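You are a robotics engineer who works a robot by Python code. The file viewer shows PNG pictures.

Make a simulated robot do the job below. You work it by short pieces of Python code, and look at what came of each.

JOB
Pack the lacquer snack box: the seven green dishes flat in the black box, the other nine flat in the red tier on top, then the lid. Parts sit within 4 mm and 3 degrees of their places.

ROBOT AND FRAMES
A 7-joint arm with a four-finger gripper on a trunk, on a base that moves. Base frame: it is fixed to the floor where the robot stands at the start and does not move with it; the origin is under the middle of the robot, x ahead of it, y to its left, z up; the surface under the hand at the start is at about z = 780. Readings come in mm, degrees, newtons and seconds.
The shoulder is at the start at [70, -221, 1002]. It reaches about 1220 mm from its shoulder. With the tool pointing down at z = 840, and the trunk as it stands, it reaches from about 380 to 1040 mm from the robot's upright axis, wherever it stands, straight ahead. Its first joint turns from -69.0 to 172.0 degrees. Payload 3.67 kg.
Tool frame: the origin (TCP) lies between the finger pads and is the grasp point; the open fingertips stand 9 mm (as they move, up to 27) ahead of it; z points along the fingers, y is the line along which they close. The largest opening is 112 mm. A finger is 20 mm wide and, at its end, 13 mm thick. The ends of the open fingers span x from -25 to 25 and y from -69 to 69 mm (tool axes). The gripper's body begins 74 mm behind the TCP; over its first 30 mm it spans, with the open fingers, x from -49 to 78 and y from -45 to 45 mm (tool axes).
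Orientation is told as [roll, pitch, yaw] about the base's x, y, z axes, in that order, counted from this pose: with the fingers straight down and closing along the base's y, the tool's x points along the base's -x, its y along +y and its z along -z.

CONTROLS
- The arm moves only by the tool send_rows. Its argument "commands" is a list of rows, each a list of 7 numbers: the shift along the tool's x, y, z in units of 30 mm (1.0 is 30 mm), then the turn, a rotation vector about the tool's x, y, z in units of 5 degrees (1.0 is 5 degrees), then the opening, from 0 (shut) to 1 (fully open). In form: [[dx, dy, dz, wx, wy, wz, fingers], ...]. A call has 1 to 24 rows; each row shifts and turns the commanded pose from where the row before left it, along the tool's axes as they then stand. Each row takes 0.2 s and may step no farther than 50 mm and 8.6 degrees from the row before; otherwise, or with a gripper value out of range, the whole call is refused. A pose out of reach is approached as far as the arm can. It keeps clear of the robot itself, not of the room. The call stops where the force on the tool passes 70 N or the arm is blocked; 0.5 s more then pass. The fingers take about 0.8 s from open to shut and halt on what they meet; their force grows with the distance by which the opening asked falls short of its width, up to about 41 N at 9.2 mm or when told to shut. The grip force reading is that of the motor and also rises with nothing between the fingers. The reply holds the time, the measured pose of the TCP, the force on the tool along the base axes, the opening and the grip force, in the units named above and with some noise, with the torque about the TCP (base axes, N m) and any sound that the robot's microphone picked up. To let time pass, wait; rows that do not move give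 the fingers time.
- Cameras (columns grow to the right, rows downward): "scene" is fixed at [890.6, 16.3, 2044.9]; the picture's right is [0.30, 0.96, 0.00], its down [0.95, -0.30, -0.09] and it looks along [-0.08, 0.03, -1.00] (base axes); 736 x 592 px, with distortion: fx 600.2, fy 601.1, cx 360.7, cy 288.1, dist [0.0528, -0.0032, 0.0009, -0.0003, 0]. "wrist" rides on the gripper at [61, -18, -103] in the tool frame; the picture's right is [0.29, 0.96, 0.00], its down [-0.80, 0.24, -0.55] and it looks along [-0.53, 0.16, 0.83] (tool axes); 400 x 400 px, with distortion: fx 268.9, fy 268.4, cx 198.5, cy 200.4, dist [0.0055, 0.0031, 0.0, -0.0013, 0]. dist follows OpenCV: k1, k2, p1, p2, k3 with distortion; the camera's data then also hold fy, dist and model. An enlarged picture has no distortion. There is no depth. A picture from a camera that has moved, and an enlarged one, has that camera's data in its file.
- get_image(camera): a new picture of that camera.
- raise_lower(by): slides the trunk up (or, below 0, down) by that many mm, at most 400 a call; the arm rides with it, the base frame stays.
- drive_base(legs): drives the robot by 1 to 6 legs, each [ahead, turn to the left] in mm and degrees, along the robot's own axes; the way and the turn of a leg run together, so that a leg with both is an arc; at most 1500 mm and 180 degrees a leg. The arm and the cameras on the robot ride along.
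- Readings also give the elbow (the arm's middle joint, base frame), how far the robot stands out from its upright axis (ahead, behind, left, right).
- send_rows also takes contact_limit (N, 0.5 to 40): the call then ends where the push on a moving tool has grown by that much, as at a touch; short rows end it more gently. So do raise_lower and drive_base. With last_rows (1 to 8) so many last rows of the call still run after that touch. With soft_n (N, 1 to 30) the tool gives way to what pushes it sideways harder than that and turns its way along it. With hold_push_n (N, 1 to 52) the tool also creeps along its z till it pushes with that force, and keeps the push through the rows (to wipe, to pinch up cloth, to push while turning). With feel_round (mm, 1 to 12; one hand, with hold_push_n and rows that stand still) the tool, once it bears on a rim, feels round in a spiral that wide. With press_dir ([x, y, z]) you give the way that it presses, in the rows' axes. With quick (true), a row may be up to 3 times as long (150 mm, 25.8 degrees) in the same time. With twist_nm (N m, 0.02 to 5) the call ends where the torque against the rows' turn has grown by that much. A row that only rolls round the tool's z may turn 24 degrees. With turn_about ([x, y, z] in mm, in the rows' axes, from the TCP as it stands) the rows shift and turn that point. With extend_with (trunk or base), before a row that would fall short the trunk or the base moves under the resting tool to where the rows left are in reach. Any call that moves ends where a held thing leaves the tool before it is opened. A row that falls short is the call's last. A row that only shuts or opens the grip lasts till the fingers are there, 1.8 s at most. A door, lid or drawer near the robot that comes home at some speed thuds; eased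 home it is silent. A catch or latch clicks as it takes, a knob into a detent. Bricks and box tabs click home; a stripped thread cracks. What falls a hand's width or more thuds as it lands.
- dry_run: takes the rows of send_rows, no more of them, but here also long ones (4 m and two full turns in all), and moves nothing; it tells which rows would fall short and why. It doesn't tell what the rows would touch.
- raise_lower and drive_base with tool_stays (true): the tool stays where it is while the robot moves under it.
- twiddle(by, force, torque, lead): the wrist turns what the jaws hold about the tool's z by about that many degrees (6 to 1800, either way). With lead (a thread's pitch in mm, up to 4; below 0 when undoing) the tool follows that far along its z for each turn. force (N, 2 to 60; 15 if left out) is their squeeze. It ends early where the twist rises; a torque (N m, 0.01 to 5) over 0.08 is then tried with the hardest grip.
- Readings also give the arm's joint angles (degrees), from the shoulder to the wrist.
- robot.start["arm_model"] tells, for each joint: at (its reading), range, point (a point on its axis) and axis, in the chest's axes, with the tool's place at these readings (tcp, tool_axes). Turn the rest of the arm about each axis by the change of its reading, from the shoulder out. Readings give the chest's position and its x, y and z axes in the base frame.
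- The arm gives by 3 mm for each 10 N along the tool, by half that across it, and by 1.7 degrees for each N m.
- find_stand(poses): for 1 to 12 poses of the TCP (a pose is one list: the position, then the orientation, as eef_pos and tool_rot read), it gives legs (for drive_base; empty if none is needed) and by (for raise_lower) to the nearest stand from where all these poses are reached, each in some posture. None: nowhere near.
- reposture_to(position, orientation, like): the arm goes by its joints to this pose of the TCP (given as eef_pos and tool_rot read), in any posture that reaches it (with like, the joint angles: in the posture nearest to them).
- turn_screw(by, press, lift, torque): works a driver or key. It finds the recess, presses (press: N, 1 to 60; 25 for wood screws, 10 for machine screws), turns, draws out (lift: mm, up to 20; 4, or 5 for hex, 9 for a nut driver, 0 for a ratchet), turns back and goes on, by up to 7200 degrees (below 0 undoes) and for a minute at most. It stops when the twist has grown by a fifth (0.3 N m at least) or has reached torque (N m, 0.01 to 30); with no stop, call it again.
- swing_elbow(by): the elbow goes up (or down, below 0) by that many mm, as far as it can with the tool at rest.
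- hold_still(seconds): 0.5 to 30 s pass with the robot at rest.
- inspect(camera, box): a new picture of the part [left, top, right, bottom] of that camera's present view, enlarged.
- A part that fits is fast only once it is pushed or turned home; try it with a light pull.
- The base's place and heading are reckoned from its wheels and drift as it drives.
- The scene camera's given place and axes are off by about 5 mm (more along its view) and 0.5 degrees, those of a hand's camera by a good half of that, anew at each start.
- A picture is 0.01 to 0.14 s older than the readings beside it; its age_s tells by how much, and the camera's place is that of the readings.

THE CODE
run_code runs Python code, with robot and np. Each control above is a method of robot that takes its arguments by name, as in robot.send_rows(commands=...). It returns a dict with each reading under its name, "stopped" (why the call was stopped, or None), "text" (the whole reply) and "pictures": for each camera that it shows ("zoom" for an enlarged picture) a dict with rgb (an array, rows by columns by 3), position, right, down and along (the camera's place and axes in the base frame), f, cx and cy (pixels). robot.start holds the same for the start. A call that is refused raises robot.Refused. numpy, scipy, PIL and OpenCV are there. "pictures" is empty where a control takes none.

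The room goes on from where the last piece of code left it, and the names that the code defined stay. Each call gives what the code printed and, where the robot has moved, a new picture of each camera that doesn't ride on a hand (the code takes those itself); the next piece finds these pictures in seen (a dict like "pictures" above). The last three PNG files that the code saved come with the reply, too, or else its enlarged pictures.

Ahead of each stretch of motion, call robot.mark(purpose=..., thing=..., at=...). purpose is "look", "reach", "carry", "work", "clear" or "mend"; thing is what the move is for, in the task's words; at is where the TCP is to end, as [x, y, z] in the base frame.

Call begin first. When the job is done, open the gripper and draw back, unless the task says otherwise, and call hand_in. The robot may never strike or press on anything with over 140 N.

Request:
begin()

```text
The code runs in /workdir/runs/start0.
time: 0.0
eef_pos: [630.3, -237.8, 1052.5]
tool_rot: [0.0, 0.0, 0.0]
force: [-0.1, 0.3, 1.1]
torque: [0.0, -0.01, 0.0]
width: 112.0
grip_force: 0.2
joint angles: [168.5, 8.0, 4.1, 111.7, -10.3, -57.8, 8.0]
elbow: [205.8, -291.8, 1501.1]
trunk travel left (down, up): [-450.0, 390.0]
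robot x, y, heading: [0.2, -1.1, 0.0]
stands out: [688.0, 280.0, 300.0, 359.0]
chest position: [0.9, -0.1, 1002.1]
chest axes: [[1.0, 0.0, -0.0001], [0.0, 1.0, 0.0003], [0.0001, -0.0003, 1.0]]
at 0 s; pictures: scene
```

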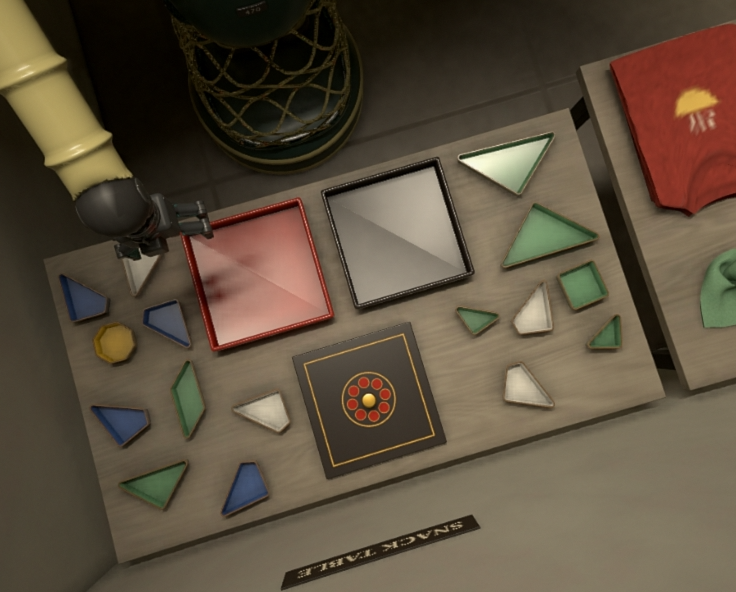

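```python
from PIL import Image
import cv2, json
print(robot.start.keys())
print({k:v for k,v in robot.start.items() if k not in('pictures','text')})
p=robot.start['pictures']['scene']
print({k:v for k,v in p.items() if k!='rgb'})
r=robot.get_image(camera='wrist')
w=r['pictures']['wrist']
print({k:v for k,v in w.items() if k!='rgb'})
Image.fromarray(w['rgb']).resize((800,800),Image.LANCZOS).save('w.png')
r=robot.inspect(camera='scene',box=[30,200,330,560])
z=r['pictures']['zoom'];print({k:v for k,v in z.items() if k!='rgb'},z['rgb'].shape)
Image.fromarray(z['rgb']).save('a.png')
r=robot.inspect(camera='scene',box=[400,110,680,430])
z=r['pictures']['zoom'];print({k:v for k,v in z.items() if k!='rgb'},z['rgb'].shape)
Image.fromarray(z['rgb']).save('b.png')
```

```text
dict_keys(['stopped', 'text', 'time', 'eef_pos', 'tool_rot', 'force', 'torque', 'width', 'grip_force', 'joint angles', 'elbow', 'trunk travel left (down, up)', 'robot x, y, heading', 'stands out', 'chest position', 'chest axes', 'pictures', 'arm_model'])
{'stopped': None, 'time': 0.0, 'eef_pos': [630.3, -237.8, 1052.5], 'tool_rot': [0.0, 0.0, 0.0], 'force': [-0.1, 0.3, 1.1], 'torque': [0.0, -0.01, 0.0], 'width': 112.0, 'grip_force': 0.2, 'joint angles': [168.5, 8.0, 4.1, 111.7, -10.3, -57.8, 8.0], 'elbow': [205.8, -291.8, 1501.1], 'trunk travel left (down, up)': [-450.0, 390.0], 'robot x, y, heading': [0.2, -1.1, 0.0], 'stands out': [688.0, 280.0, 300.0, 359.0], 'chest position': [0.9, -0.1, 1002.1], 'chest axes': [[1.0, 0.0, -0.0001], [0.0, 1.0, 0.0003], [0.0001, -0.0003, 1.0]], 'arm_model': {'at': [168.54, 8.01, 4.15, 111.65, -10.26, -57.78, 7.99], 'range': [[-66.0, 170.0], [-23.0, 147.0], [-147.0, 147.0], [2.0, 144.0], [-164.0, 164.0], [-115.0, 115.0], [-172.0, 172.0]], 'point': [[69.9, -135.9, 0.1], [69.9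, -221.2, 0.2], [100.5, -242.9, 151.6], [207.9, -290.9, 498.0], [356.5, -276.5, 446.5], [630.0, -238.1, 272.6], [630.0, -238.1, 217.6]], 'axis': [[0.0, -1.0, 0.0003], [0.9801, -0.0001, -0.1986], [0.1967, -0.1391, 0.9706], [-0.0433, 0.9877, 0.1503], [0.8379, 0.1179, -0.533], [0.1395, -0.9902, 0.0003], [0.0002, -0.0003, -1.0]], 'slides': [False, False, False, False, False, False, False], 'tcp': [630.1, -238.1, 51.1], 'tool_axes': [[-1.0, -0.0004, -0.0002], [-0.0004, 1.0, -0.0003], [0.0002, -0.0003, -1.0]]}}
{'position': array([ 890.6,   16.3, 2044.9]), 'right': array([0.2964, 0.9551, 0.    ]), 'down': array([ 0.9514, -0.2953, -0.0872]), 'along': array([-0.0833,  0.0258, -0.9962]), 'f': 600.2, 'cx': 360.7, 'cy': 288.1, 'fy': 601.1, 'dist': array([ 0.0528, -0.0032,  0.0009, -0.0003,  0.    ]), 'model': 'radial', 'age_s': 0.048}
{'position': array([ 570.7, -257.6, 1156.6]), 'right': array([-2.885e-01,  9.575e-01,  9.000e-04]), 'down': array([0.797 , 0.2396, 0.5544]), 'along': array([ 0.5305,  0.1607, -0.8323]), 'f': 268.9, 'cx': 198.5, 'cy': 200.4, 'fy': 268.4, 'dist': array([ 0.0055,  0.0031,  0.    , -0.0013,  0.    ]), 'model': 'radial', 'age_s': 0.03}
{'position': array([ 890.6,   16.3, 2044.9]), 'right': array([0.2964, 0.9551, 0.    ]), 'down': array([ 0.9514, -0.2953, -0.0872]), 'along': array([-0.0833,  0.0258, -0.9962]), 'f': 992.1, 'cx': 621.4, 'cy': 145.2, 'age_s': 0.048} (589, 736, 3)
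{'position': array([ 890.6,   16.3, 2044.9]), 'right': array([0.2964, 0.9551, 0.    ]), 'down': array([ 0.9514, -0.2953, -0.0872]), 'along': array([-0.0833,  0.0258, -0.9962]), 'f': 1110.3, 'cx': 40.4, 'cy': 327.6, 'age_s': 0.048} (589, 736, 3)
at 0 s; pictures: w.png, a.png, b.png
```

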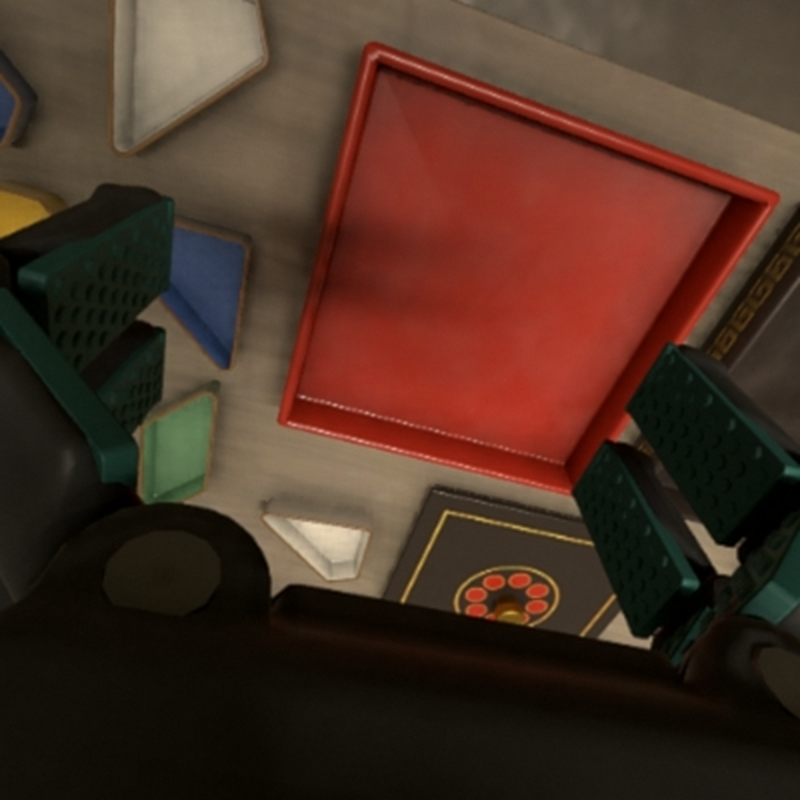

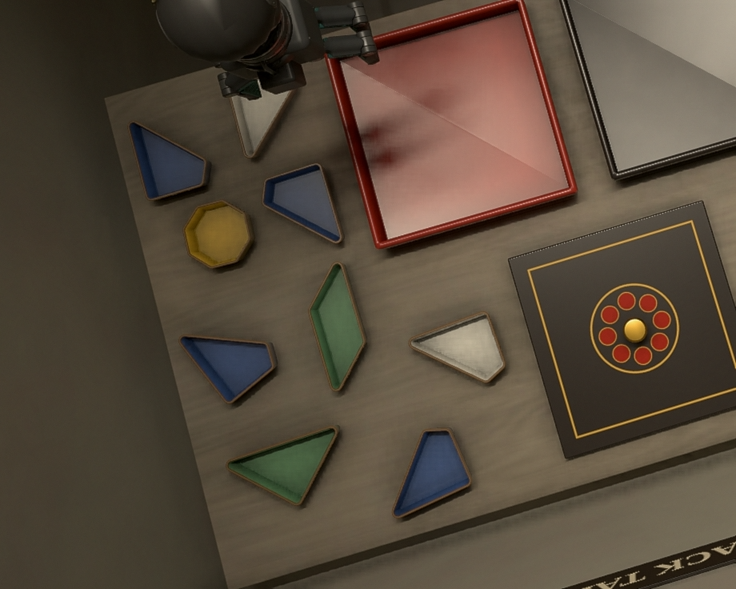

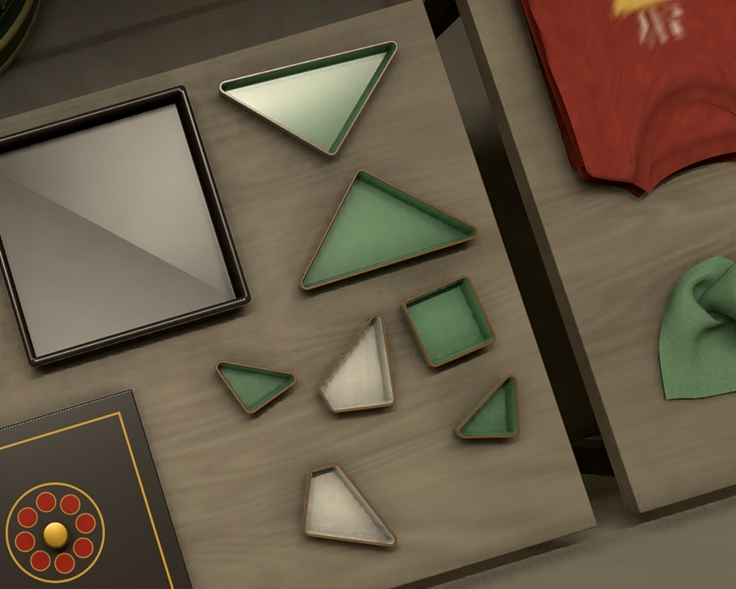

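```python
def proj(c,P):
    P=np.atleast_2d(np.asarray(P,float)); d=P-c['position']
    z=d@c['along']; x=d@c['right']/z; y=d@c['down']/z
    if 'dist' in c and c['dist'] is not None:
        k1,k2,p1,p2,k3=c['dist']; r2=x*x+y*y; s=1+k1*r2+k2*r2**2+k3*r2**3
        x,y=x*s+2*p1*x*y+p2*(r2+2*x*x), y*s+p1*(r2+2*y*y)+2*p2*x*y
    return np.stack([c['cx']+c['f']*x,c['cy']+c.get('fy',c['f'])*y],-1)
def ray(c,uv):
    uv=np.atleast_2d(np.asarray(uv,float))
    K=np.array([[c['f'],0,c['cx']],[0,c.get('fy',c['f']),c['cy']],[0,0,1]])
    D=np.array(c['dist'],float) if c.get('dist') is not None else np.zeros(5)
    n=cv2.undistortPoints(uv.reshape(-1,1,2),K,D).reshape(-1,2)
    return n[:,:1]*c['right']+n[:,1:]*c['down']+c['along']
def back(c,uv,z):
    d=ray(c,uv); t=(z-c['position'][2])/d[:,2]
    return c['position']+d*t[:,None]
def zoom(box,cam='scene'):
    return robot.inspect(camera=cam,box=[int(b) for b in box])['pictures']['zoom']
def rect(c,x0,x1,y0,y1,z,s):
    # rows: x increasing downward, columns: y increasing right
    xs=x0+(np.arange(int((x1-x0)*s))+.5)/s; ys=y0+(np.arange(int((y1-y0)*s))+.5)/s
    X,Y=np.meshgrid(xs,ys,indexing='ij')
    uv=proj(c,np.stack([X.ravel(),Y.ravel(),np.full(X.size,z)],-1)).reshape(X.shape+(2,)).astype(np.float32)
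    im=cv2.remap(c['rgb'],uv[...,0],uv[...,1],cv2.INTER_CUBIC)
    h,w=c['rgb'].shape[:2]
    m=(uv[...,0]>1)&(uv[...,0]<w-2)&(uv[...,1]>1)&(uv[...,1]<h-2)
    return im,m
def tiles():
    Z=[]
    for v in range(110,590,80):
        for u in range(20,680,105):
            Z.append(zoom([u,v,min(u+125,736),min(v+100,592)]))
    return Z
Z0=tiles()
print(len(Z0),Z0[0]['f'])
def mosaic(Z,x0,x1,y0,y1,z,s):
    acc=None
    for c in Z:
        im,m=rect(c,x0,x1,y0,y1,z,s)
        if acc is None: acc=np.zeros(im.shape);n=np.zeros(m.shape)
        acc+=im*m[...,None];n+=m
    return (acc/np.maximum(n,1)[...,None]).astype(np.uint8)
def grid(im,x0,y0,s,step=50):
    im=im.copy();h,w=im.shape[:2]
    for x in range(int(np.ceil(x0/step)*step),int(x0+h/s)+1,step):
        r=int((x-x0)*s); cv2.line(im,(0,r),(8,r),(255,255,0),1); cv2.putText(im,str(x),(10,r+4),0,.4,(255,255,0),1)
        for y in range(int(np.ceil(y0/step)*step),int(y0+w/s)+1,step):
            cv2.circle(im,(int((y-y0)*s),r),1,(0,255,255),-1)
    for y in range(int(np.ceil(y0/step)*step),int(y0+w/s)+1,step):
        c=int((y-y0)*s); cv2.line(im,(c,0),(c,8),(255,255,0),1); cv2.putText(im,str(y),(c-14,20),0,.4,(255,255,0),1)
    return im
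M=mosaic(Z0,480,1200,-620,620,800,1.2)
Image.fromarray(grid(M,480,-620,1.2)).save('m.png')
```

```text
42 3561.4
at 0 s; pictures: m.png
```

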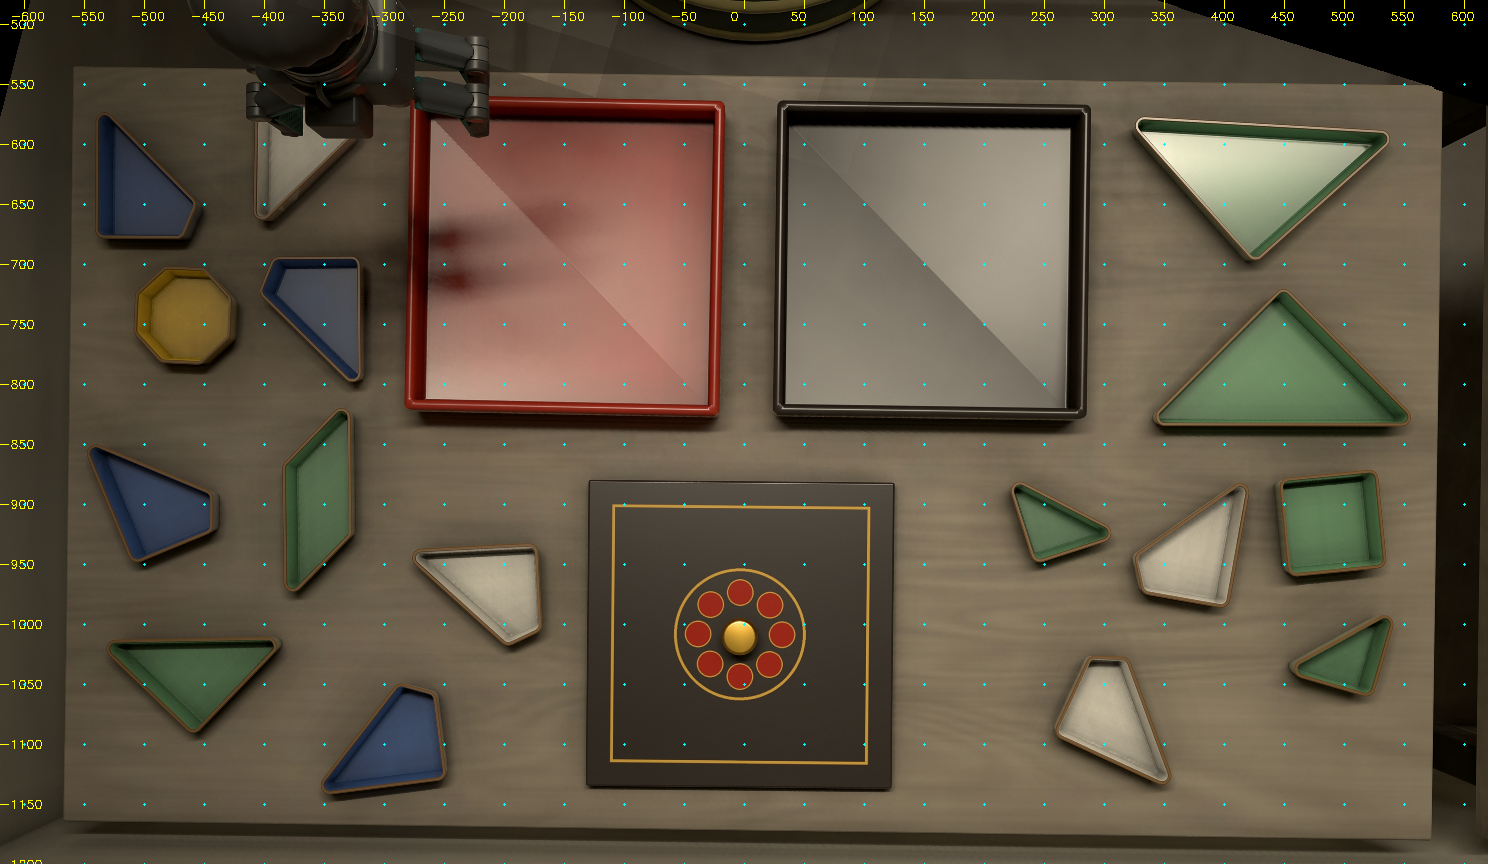

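```python
def zat(P,half=62):
    uv=proj(robot.start['pictures']['scene'],P)[0]
    return zoom([uv[0]-half,uv[1]-half*.8,uv[0]+half,uv[1]+half*.8])
def sheet(ims,name,cols=2):
    h=max(i.shape[0] for i in ims);w=max(i.shape[1] for i in ims)
    rows=(len(ims)+cols-1)//cols
    S=np.zeros((h*rows,w*cols,3),np.uint8)
    for k,i in enumerate(ims): S[(k//cols)*h:(k//cols)*h+i.shape[0],(k%cols)*w:(k%cols)*w+i.shape[1]]=i
    Image.fromarray(S).save(name)
sheet([zat(P)['rgb'] for P in ([680,-450,800],[600,0,800],[830,0,800],[1010,0,800])],'a.png')
sheet([zat(P)['rgb'] for P in ([600,330,800],[960,460,800],[560,-300,800],[1000,-450,800])],'b.png')
sheet([zoom(b,'wrist')['rgb'] for b in ([0,60,160,260],[260,140,400,340],[0,0,200,200],[120,200,340,340])],'c.png')
```

```text
at 0 s; pictures: a.png, b.png, c.png
```

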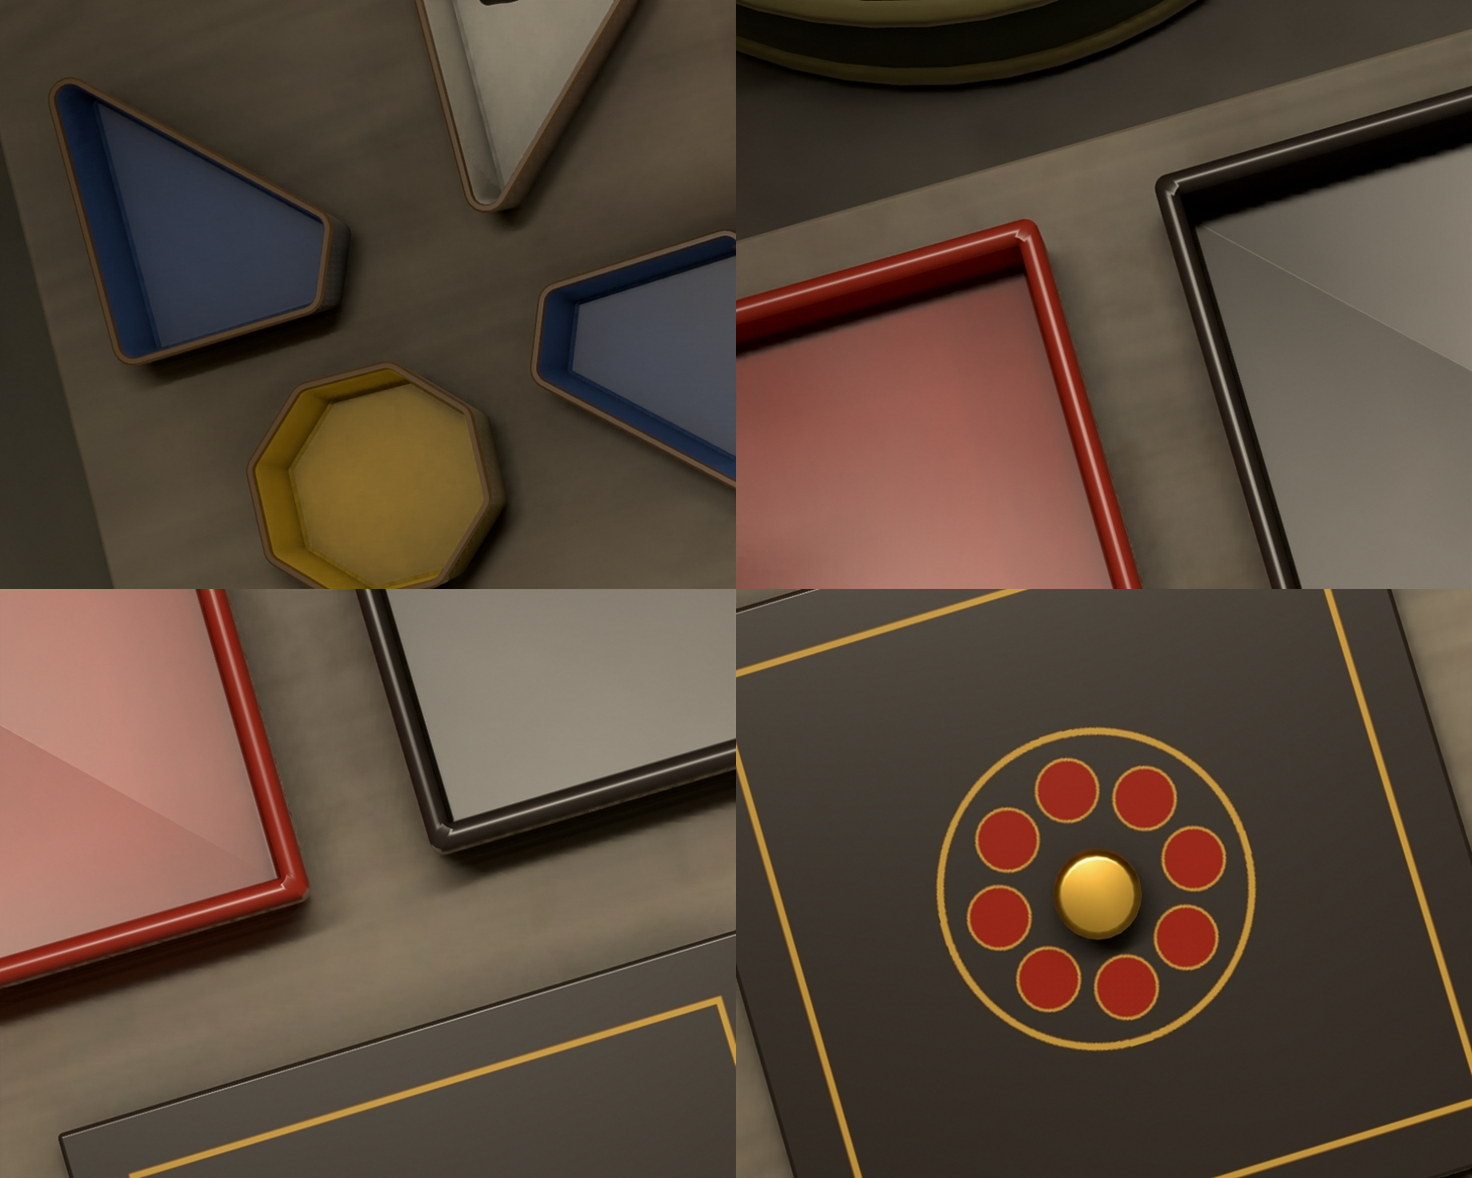

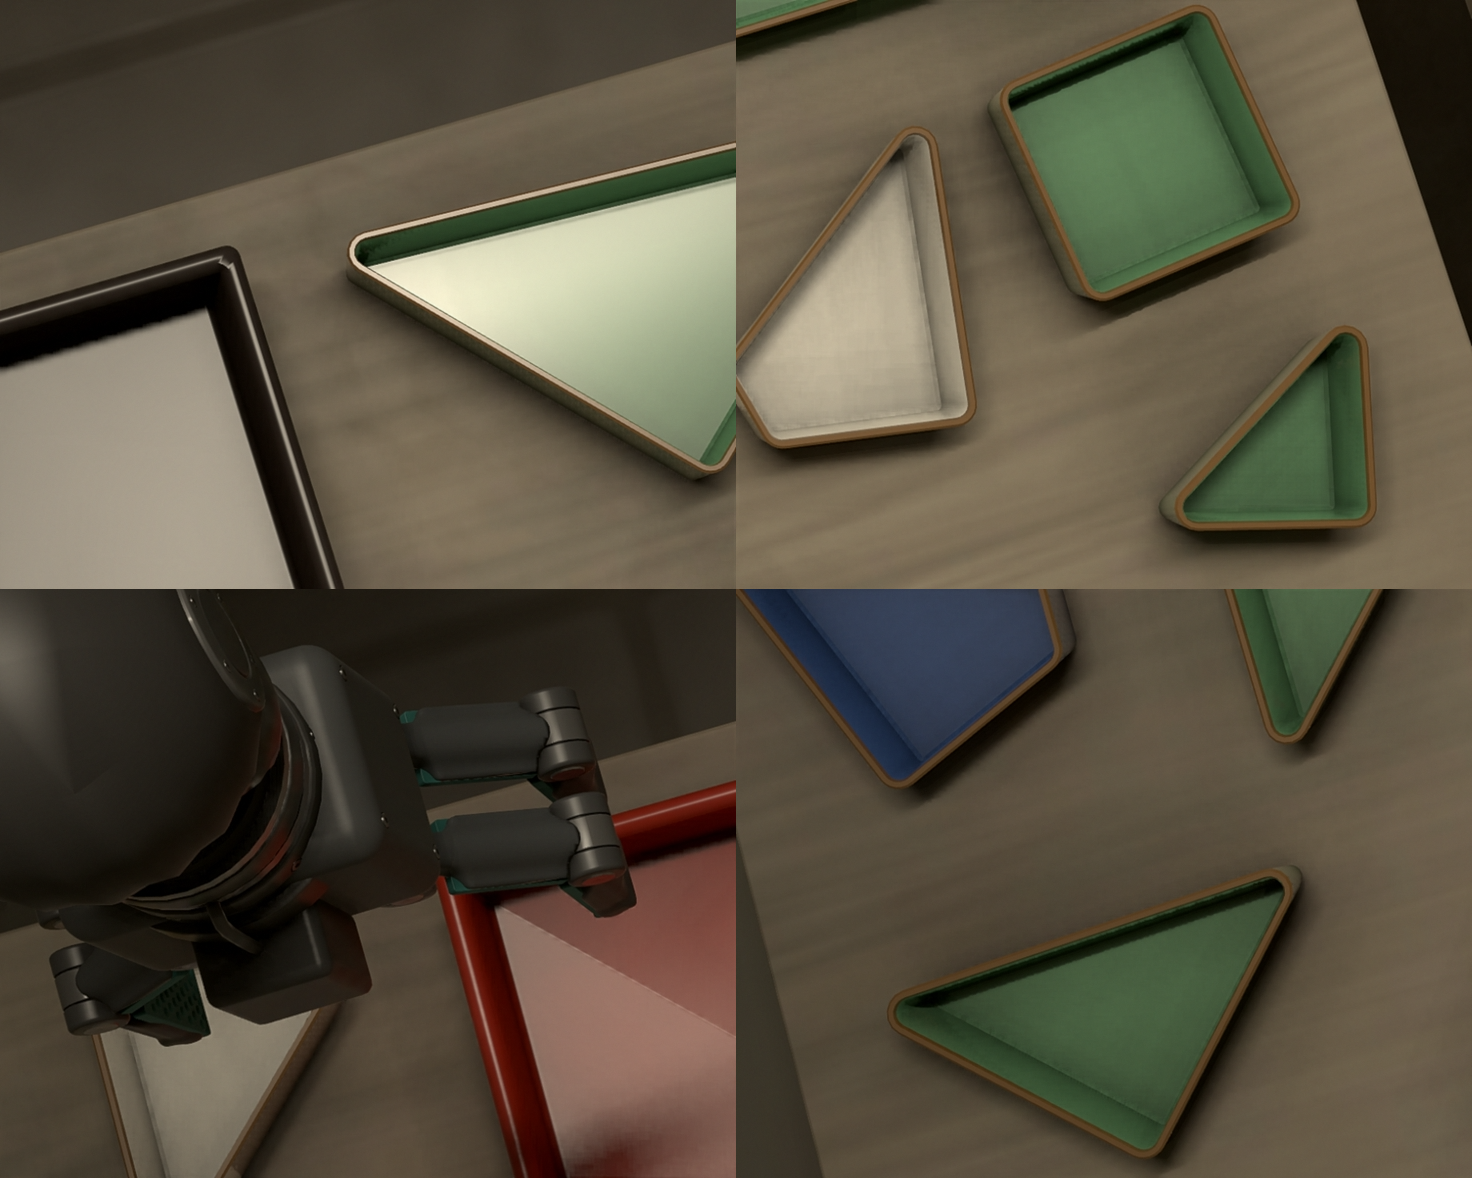

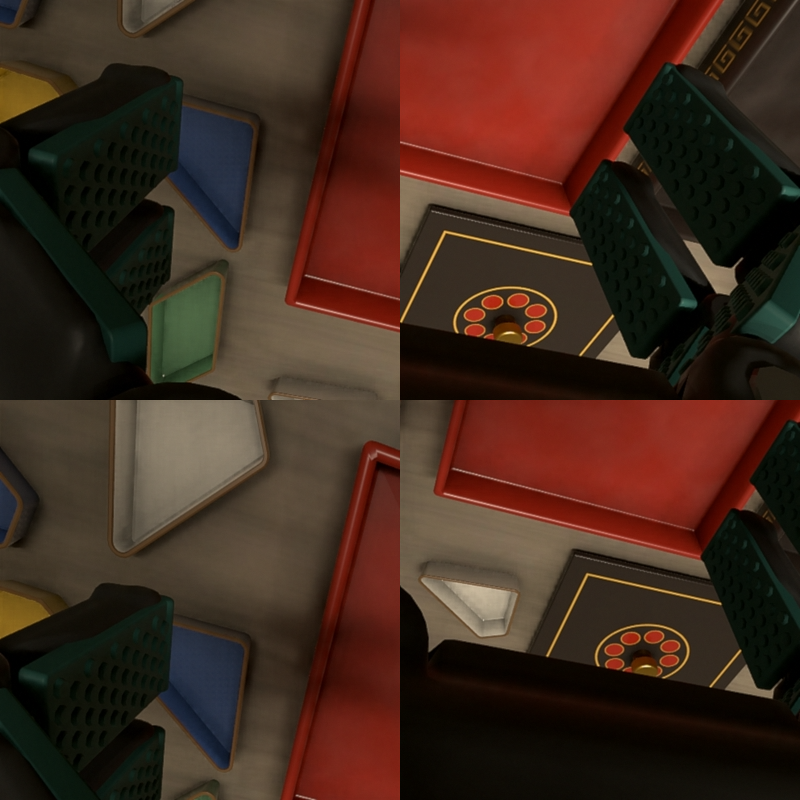

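```python
M=mosaic(Z0,860,1080,200,560,808,4)
Image.fromarray(grid(M,860,200,4,20)).save('a.png')
M=mosaic(Z0,560,810,-550,-250,808,4.5)
Image.fromarray(grid(M,560,-550,4.5,20)).save('b.png')
M=mosaic(Z0,550,850,-60,300,820,4)
Image.fromarray(grid(M,550,-60,4,20)).save('c.png')
```

```text
at 0 s; pictures: a.png, b.png, c.png
```

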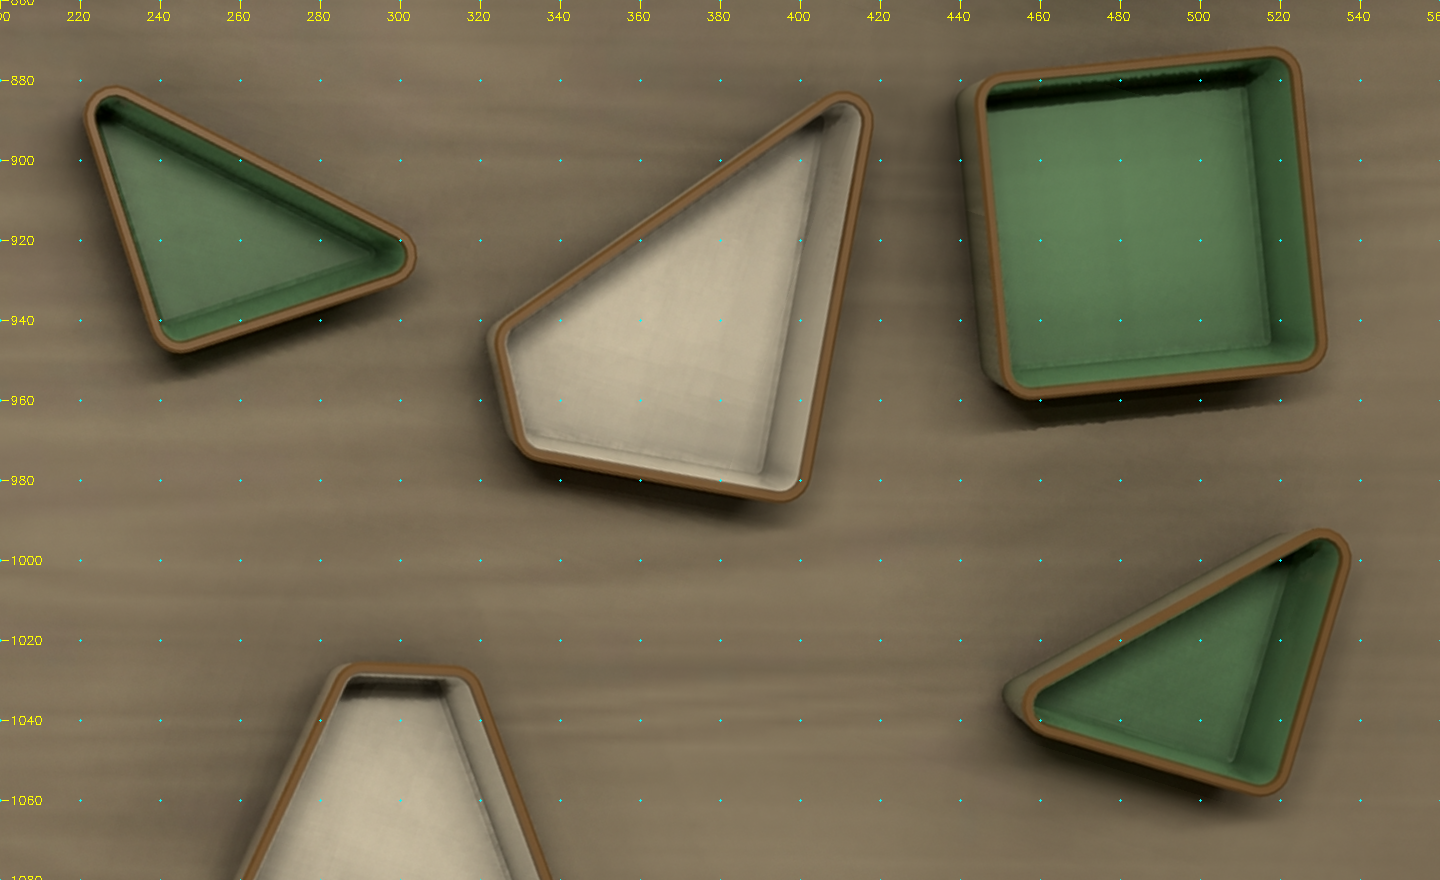

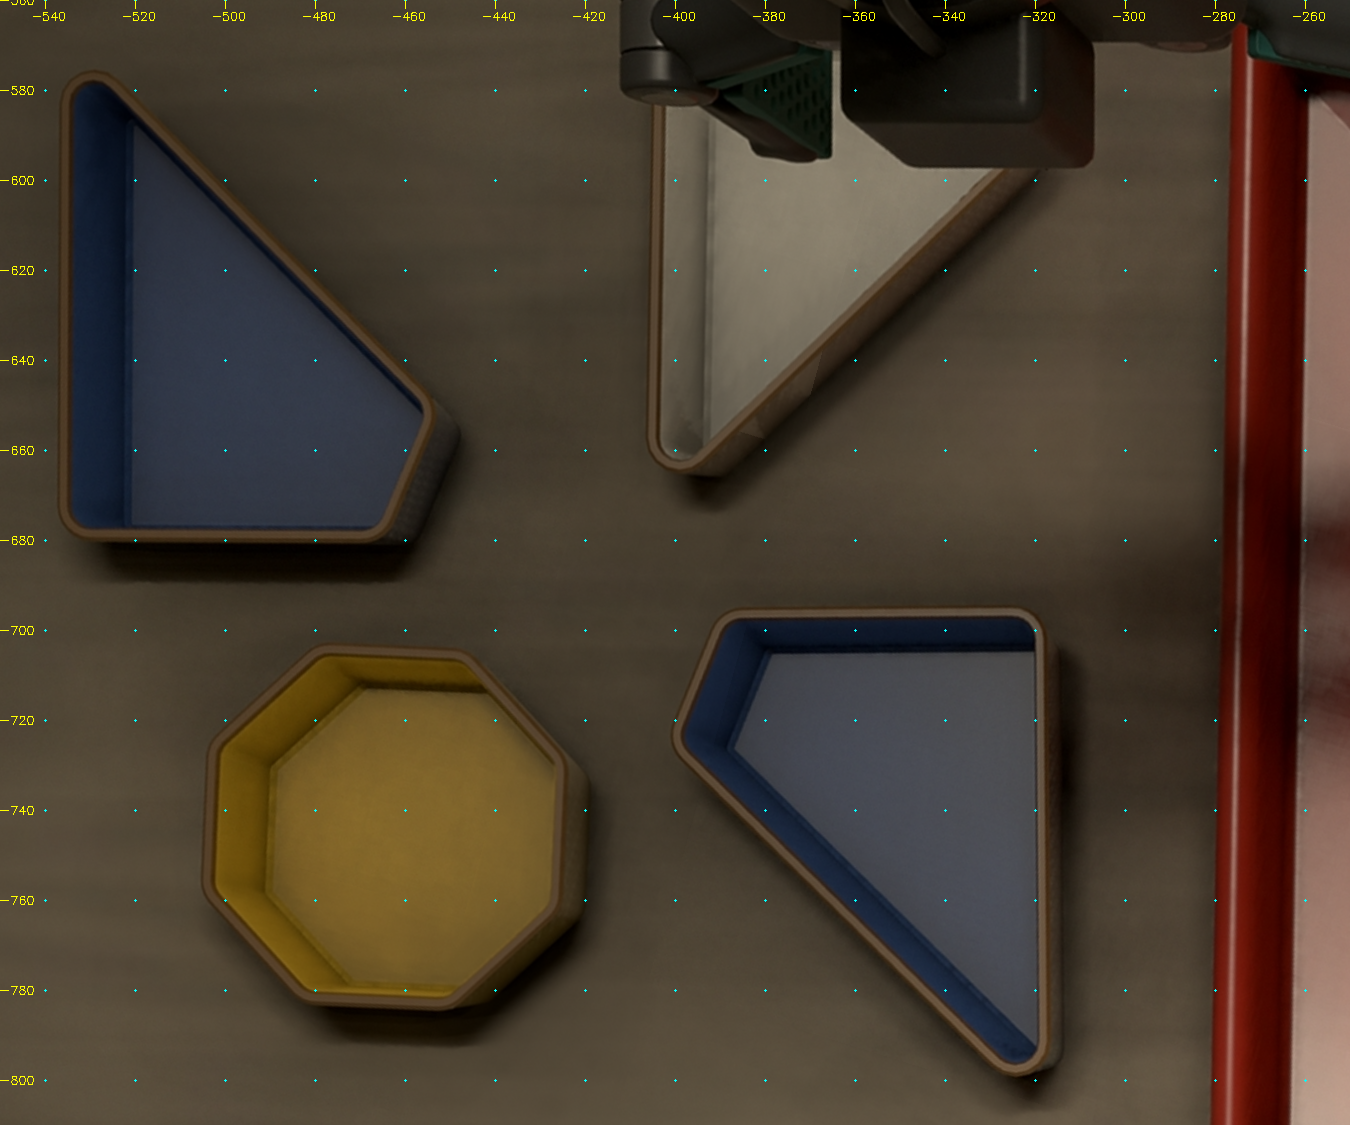

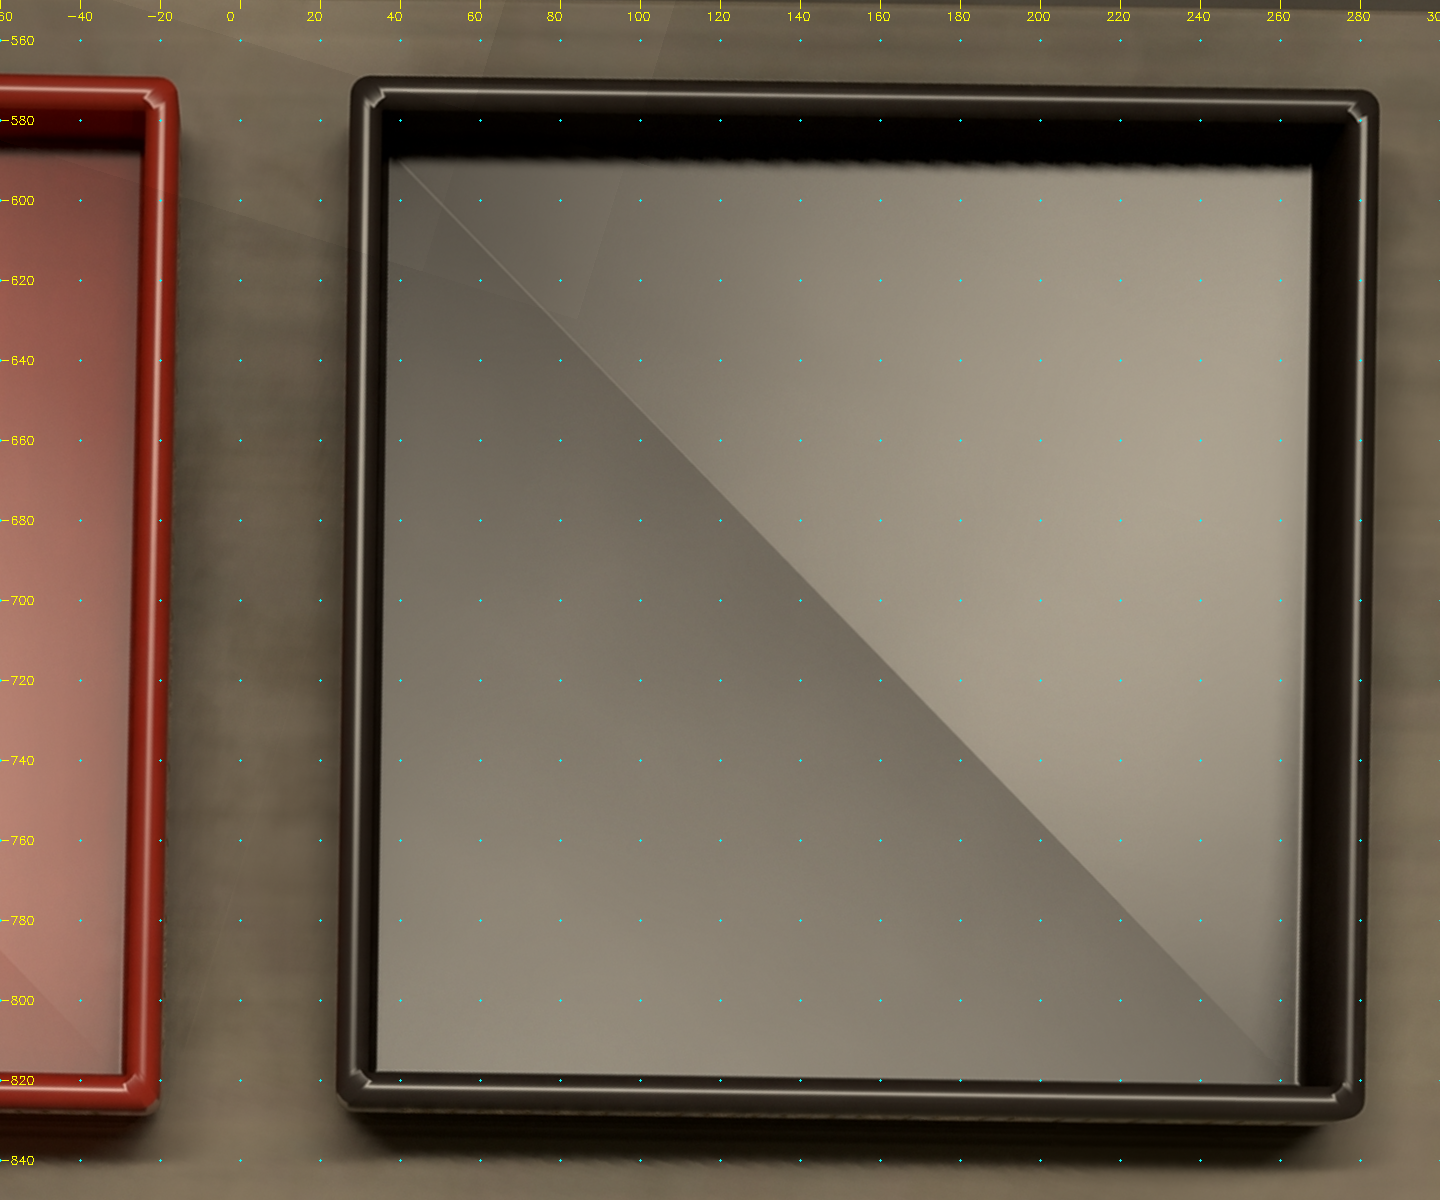

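```python
from scipy.ndimage import map_coordinates, gaussian_filter1d
from scipy.optimize import least_squares
def px2w(u,v): return np.array([480+v/1.2,-620+u/1.2])
# rough sharp corners (mosaic px), any order
rough={
'L1':[(1129,118),(1398,132),(1254,264)],
'L2':[(1145,424),(1418,426),(1283,285)],
'MT':[(99,642),(290,639),(195,736)],
'PA':[(351,401),(353,533),(286,600),(284,464)],
'SQ':[(1280,478),(1378,470),(1385,569),(1288,577)],
'S1':[(1009,478),(1118,535),(1036,564)],
'S2':[(1285,670),(1397,611),(1371,698)],
'B1':[(98,105),(98,238),(185,238),(198,204)],
'B2':[(361,390),(358,259),(273,259),(261,291)],
'B3':[(85,441),(135,563),(213,530),(213,494)],
'B4':[(314,795),(446,780),(436,692),(400,685)],
'W1':[(256,230),(256,97),(340,97),(354,130)],
'W2':[(405,551),(537,545),(541,630),(509,645)],
'W3':[(1248,477),(1226,607),(1141,593),(1134,556)],
'W4':[(1174,788),(1054,734),(1090,657),(1127,657)],
'OC':[(168,268),(205,268),(231,296),(231,335),(202,364),(163,363),(136,335),(137,295)]}
def ccw(P):
    P=np.array(P,float); a=np.sum(P[:,0]*np.roll(P[:,1],-1)-P[:,1]*np.roll(P[:,0],-1))
    return P if a>0 else P[::-1]
CS=robot.start['pictures']['scene']['position']
R0={}
for k,v in rough.items():
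    P=np.array([px2w(*q) for q in v]); P=CS[:2]+(P-CS[:2])*(CS[2]-808)/(CS[2]-800)
    R0[k]=ccw(P)
def sample(cams,P):
    sh=P.shape[:-1];P=P.reshape(-1,3);acc=np.zeros((len(P),3));n=np.zeros(len(P))
    for c in cams:
        uv=proj(c,P);h,w=c['rgb'].shape[:2]
        m=(uv[:,0]>1)&(uv[:,0]<w-2)&(uv[:,1]>1)&(uv[:,1]<h-2)&((P-c['position'])@c['along']>10)
        if m.any():
            for ch in range(3): acc[m,ch]+=map_coordinates(c['rgb'][...,ch],[uv[m,1],uv[m,0]],order=1,output=float)
            n+=m
    out=acc/np.maximum(n,1)[:,None]; out[n==0]=np.nan
    return out.reshape(sh+(3,))
def strip(cams,a,b,z,W=6,ds=.1,nt=40):
    t=(b-a)/np.linalg.norm(b-a);n=np.array([t[1],-t[0]])
    s=np.arange(-W,W+1e-6,ds);T=np.linspace(0,1,nt)
    Q=a+T[:,None,None]*(b-a)+s[None,:,None]*n
    return s,sample(cams,np.concatenate([Q,np.full(Q.shape[:2]+(1,),z)],-1))
import matplotlib; matplotlib.use('Agg'); import matplotlib.pyplot as plt
fig,ax=plt.subplots(4,4,figsize=(16,12))
for i,k in enumerate(['SQ','B2','W4','OC']):
    P=R0[k]
    for j in range(4):
        a,b=P[j],P[(j+1)%len(P)]
        s,I=strip(Z0,a+(b-a)*.4,a+(b-a)*.6,808,W=8);m=I.mean(0)
        for ch,cc in enumerate('rgb'): ax[i,j].plot(s,m[:,ch],cc)
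        ax[i,j].plot(s,500*(m[:,0]-m[:,1])/m.sum(1),'k');ax[i,j].set_title(f'{k} {j} {a.round()} {b.round()}');ax[i,j].grid()
plt.savefig('a.png',dpi=85)
```

```text
Traceback (most recent call last):
  File "code5", line 46, in <module>
    import matplotlib; matplotlib.use('Agg'); import matplotlib.pyplot as plt
    ^^^^^^^^^^^^^^^^^
ModuleNotFoundError: No module named 'matplotlib'
at 0 s; pictures: none, as the robot has not moved
```

```python
def brown(m):
    m=m+2.0
    a=np.log(m[...,0]/m[...,1]); b=np.log(m[...,1]/m[...,2])
    d2=((a-0.40)/0.16)**2+((b-0.52)/0.35)**2
    return np.exp(-d2/2)
def band(s,m,hw=1.55):
    B=brown(m); ds=s[1]-s[0]
    g=gaussian_filter1d(B,0.25/ds,order=1)/ds
    k=int(round(hw/ds)); sc=np.full(len(s),-9.)
    sc[k:-k]=g[:-2*k]-g[2*k:]
    sc=gaussian_filter1d(np.where(np.isfinite(sc),np.maximum(sc,-1),-1),0.25/ds)
    i=np.argmax(sc)
    if 0<i<len(s)-1:
        d=(sc[i-1]-sc[i+1])/(2*(sc[i-1]-2*sc[i]+sc[i+1])+1e-12)
    else:d=0
    return s[i]+d*ds,sc[i]
def rim_pts(cams,P,z,W=5,step=8,thr=0.35,margin=5):
    out=[]
    n=len(P)
    for j in range(n):
        a,b=P[j],P[(j+1)%n];L=np.linalg.norm(b-a);t=(b-a)/L;nn=np.array([t[1],-t[0]])
        def cut(i):
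            u=P[(i-1)%n]-P[i%n];v=P[(i+1)%n]-P[i%n];ang=np.arccos(u@v/np.linalg.norm(u)/np.linalg.norm(v))
            return 6/np.tan(ang/2)+1.5
        l0,l1=cut(j),L-cut(j+1);m=max(2,int((l1-l0)/step));e=np.linspace(l0,l1,m+1)
        for i in range(m):
            s,I=strip(cams,a+t*e[i],a+t*e[i+1],z,W=W,nt=14)
            if np.isnan(I).any():continue
            o,sc=band(s,I.mean(0))
            if sc>thr: out.append((j,*(a+t*(e[i]+e[i+1])/2+nn*o),sc))
    return np.array(out)
def fit_lines(P,pts):
    Ls=[];res=[]
    for j in range(len(P)):
        q=pts[pts[:,0]==j][:,1:3]
        a,b=P[j],P[(j+1)%len(P)];t=(b-a)/np.linalg.norm(b-a);nn=np.array([t[1],-t[0]])
        if len(q)<2: Ls.append((nn,nn@a));continue
        u=(q-(a+b)/2)@t;v=(q-(a+b)/2)@nn
        r=least_squares(lambda x:x[0]+x[1]*u-v,[np.median(v),0],loss='cauchy',f_scale=.15)
        res+=list(r.fun)
        n2=nn-r.x[1]*t;n2/=np.linalg.norm(n2);Ls.append((n2,n2@((a+b)/2+nn*r.x[0])))
    Q=np.array([np.linalg.solve(np.array([Ls[j-1][0],Ls[j][0]]),[Ls[j-1][1],Ls[j][1]]) for j in range(len(P))])
    return Q,np.median(np.abs(res))
def desc(P):
    n=len(P);L=[np.linalg.norm(P[(j+1)%n]-P[j]) for j in range(n)]
    D=[np.degrees(np.arctan2(*(P[(j+1)%n]-P[j])[::-1])) for j in range(n)]
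    return np.round(L,1),np.round([(180-(D[j]-D[j-1]))%360 for j in range(n)],1)
F0={};PT0={}
for k,P in R0.items():
    for it in range(2):
        pts=rim_pts(Z0,P,808,W=5 if it==0 else 3.5,thr=.2);P,e=fit_lines(P,pts)
    F0[k]=P;PT0[k]=pts
    print(k,len(pts),round(e,2),*desc(P),P.round(1).tolist())
M=mosaic(Z0,540,1170,-560,570,808,1.5)
for k,P in F0.items():
    cv2.polylines(M,[(np.stack([(P[:,1]+560)*1.5-.5,(P[:,0]-540)*1.5-.5],1)*16).astype(np.int32)],True,(255,255,255),1,cv2.LINE_AA,4)
Image.fromarray(M).save('a.png')
```

```text
L1 58 0.02 [160.7 231.5 163.8] [91.  45.  43.9] [[699.5, 423.4], [592.5, 543.2], [579.3, 312.1]]
L2 58 0.01 [227.8 161.1 161.2] [45. 45. 90.] [[834.1, 332.6], [834.6, 560.4], [720.4, 446.8]]
MT 37 0.01 [111.6 157.8 111.7] [90. 45. 45.] [[1091.0, -455.7], [1010.6, -378.3], [1013.5, -536.1]]
PA 36 0.01 [112.9  77.7 112.8  77.5] [134.9  45.1 134.8  45.1] [[868.0, -381.0], [980.9, -379.6], [925.3, -325.3], [812.5, -326.9]]
SQ 32 0.01 [79.9 79.8 79.8 79.8] [90. 90. 90. 90.] [[959.3, 451.8], [951.5, 531.3], [872.1, 523.5], [879.8, 444.1]]
S1 21 0.01 [ 76.4 107.7  76.2] [89.8 45.  45.2] [[948.7, 240.8], [925.3, 313.5], [876.1, 217.7]]
S2 21 0.02 [ 76.2 107.8  76.5] [89.8 45.2 45. ] [[1059.7, 519.4], [986.6, 540.6], [1038.2, 446.0]]
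B1 30 0.01 [111.2  70.8  31.2 116.7] [ 45.1  90.1 112.2 112.6] [[567.8, -535.2], [678.9, -535.8], [679.4, -465.0], [650.6, -453.0]]
B2 30 0.02 [110.7  72.9  31.  115.8] [ 46.5  88.5 112.6 112.5] [[806.4, -318.2], [695.7, -316.2], [696.3, -389.1], [725.1, -400.8]]
B3 30 0.01 [111.1  70.6  31.2 116.7] [ 45.   90.1 112.4 112.4] [[846.3, -548.1], [948.9, -505.6], [922.1, -440.3], [890.9, -440.3]]
B4 30 0.0 [111.2  70.6  31.1 116.5] [ 45.   89.9 112.4 112.6] [[1140.9, -357.2], [1127.0, -246.9], [1057.0, -255.9], [1048.8, -285.9]]
W1 22 0.01 [ 31.2  69.4 112.9 115.7] [110.9 116.2  87.8  45.1] [[592.5, -321.9], [563.8, -334.1], [559.9, -403.3], [672.8, -405.2]]
W2 30 0.01 [ 31.3  70.6 111.1 116.4] [112.4 112.4  90.   45.1] [[1017.2, -196.4], [1003.8, -168.1], [933.3, -171.7], [939.0, -282.6]]
W3 30 0.01 [ 30.8  70.7 110.8 116.5] [112.5 112.5  89.9  45. ] [[943.1, 324.0], [973.2, 330.6], [985.6, 400.2], [876.5, 419.6]]
W4 30 0.01 [ 30.9  70.7 111.1 116.5] [112.6 112.4  89.9  45. ] [[1027.8, 317.6], [1026.4, 286.7], [1090.5, 256.9], [1137.2, 357.7]]
OC 24 0.0 [32.4 32.3 32.5 32.6 32.1 32.7 32.3 32.5] [134.8 135.2 135.  134.8 135.2 134.9 135.1 134.9] [[725.6, -503.1], [758.0, -504.5], [781.9, -482.7], [783.4, -450.3], [761.4, -426.2], [729.3, -424.8], [705.2, -446.9], [703.7, -479.1]]
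at 0 s; pictures: a.png
```

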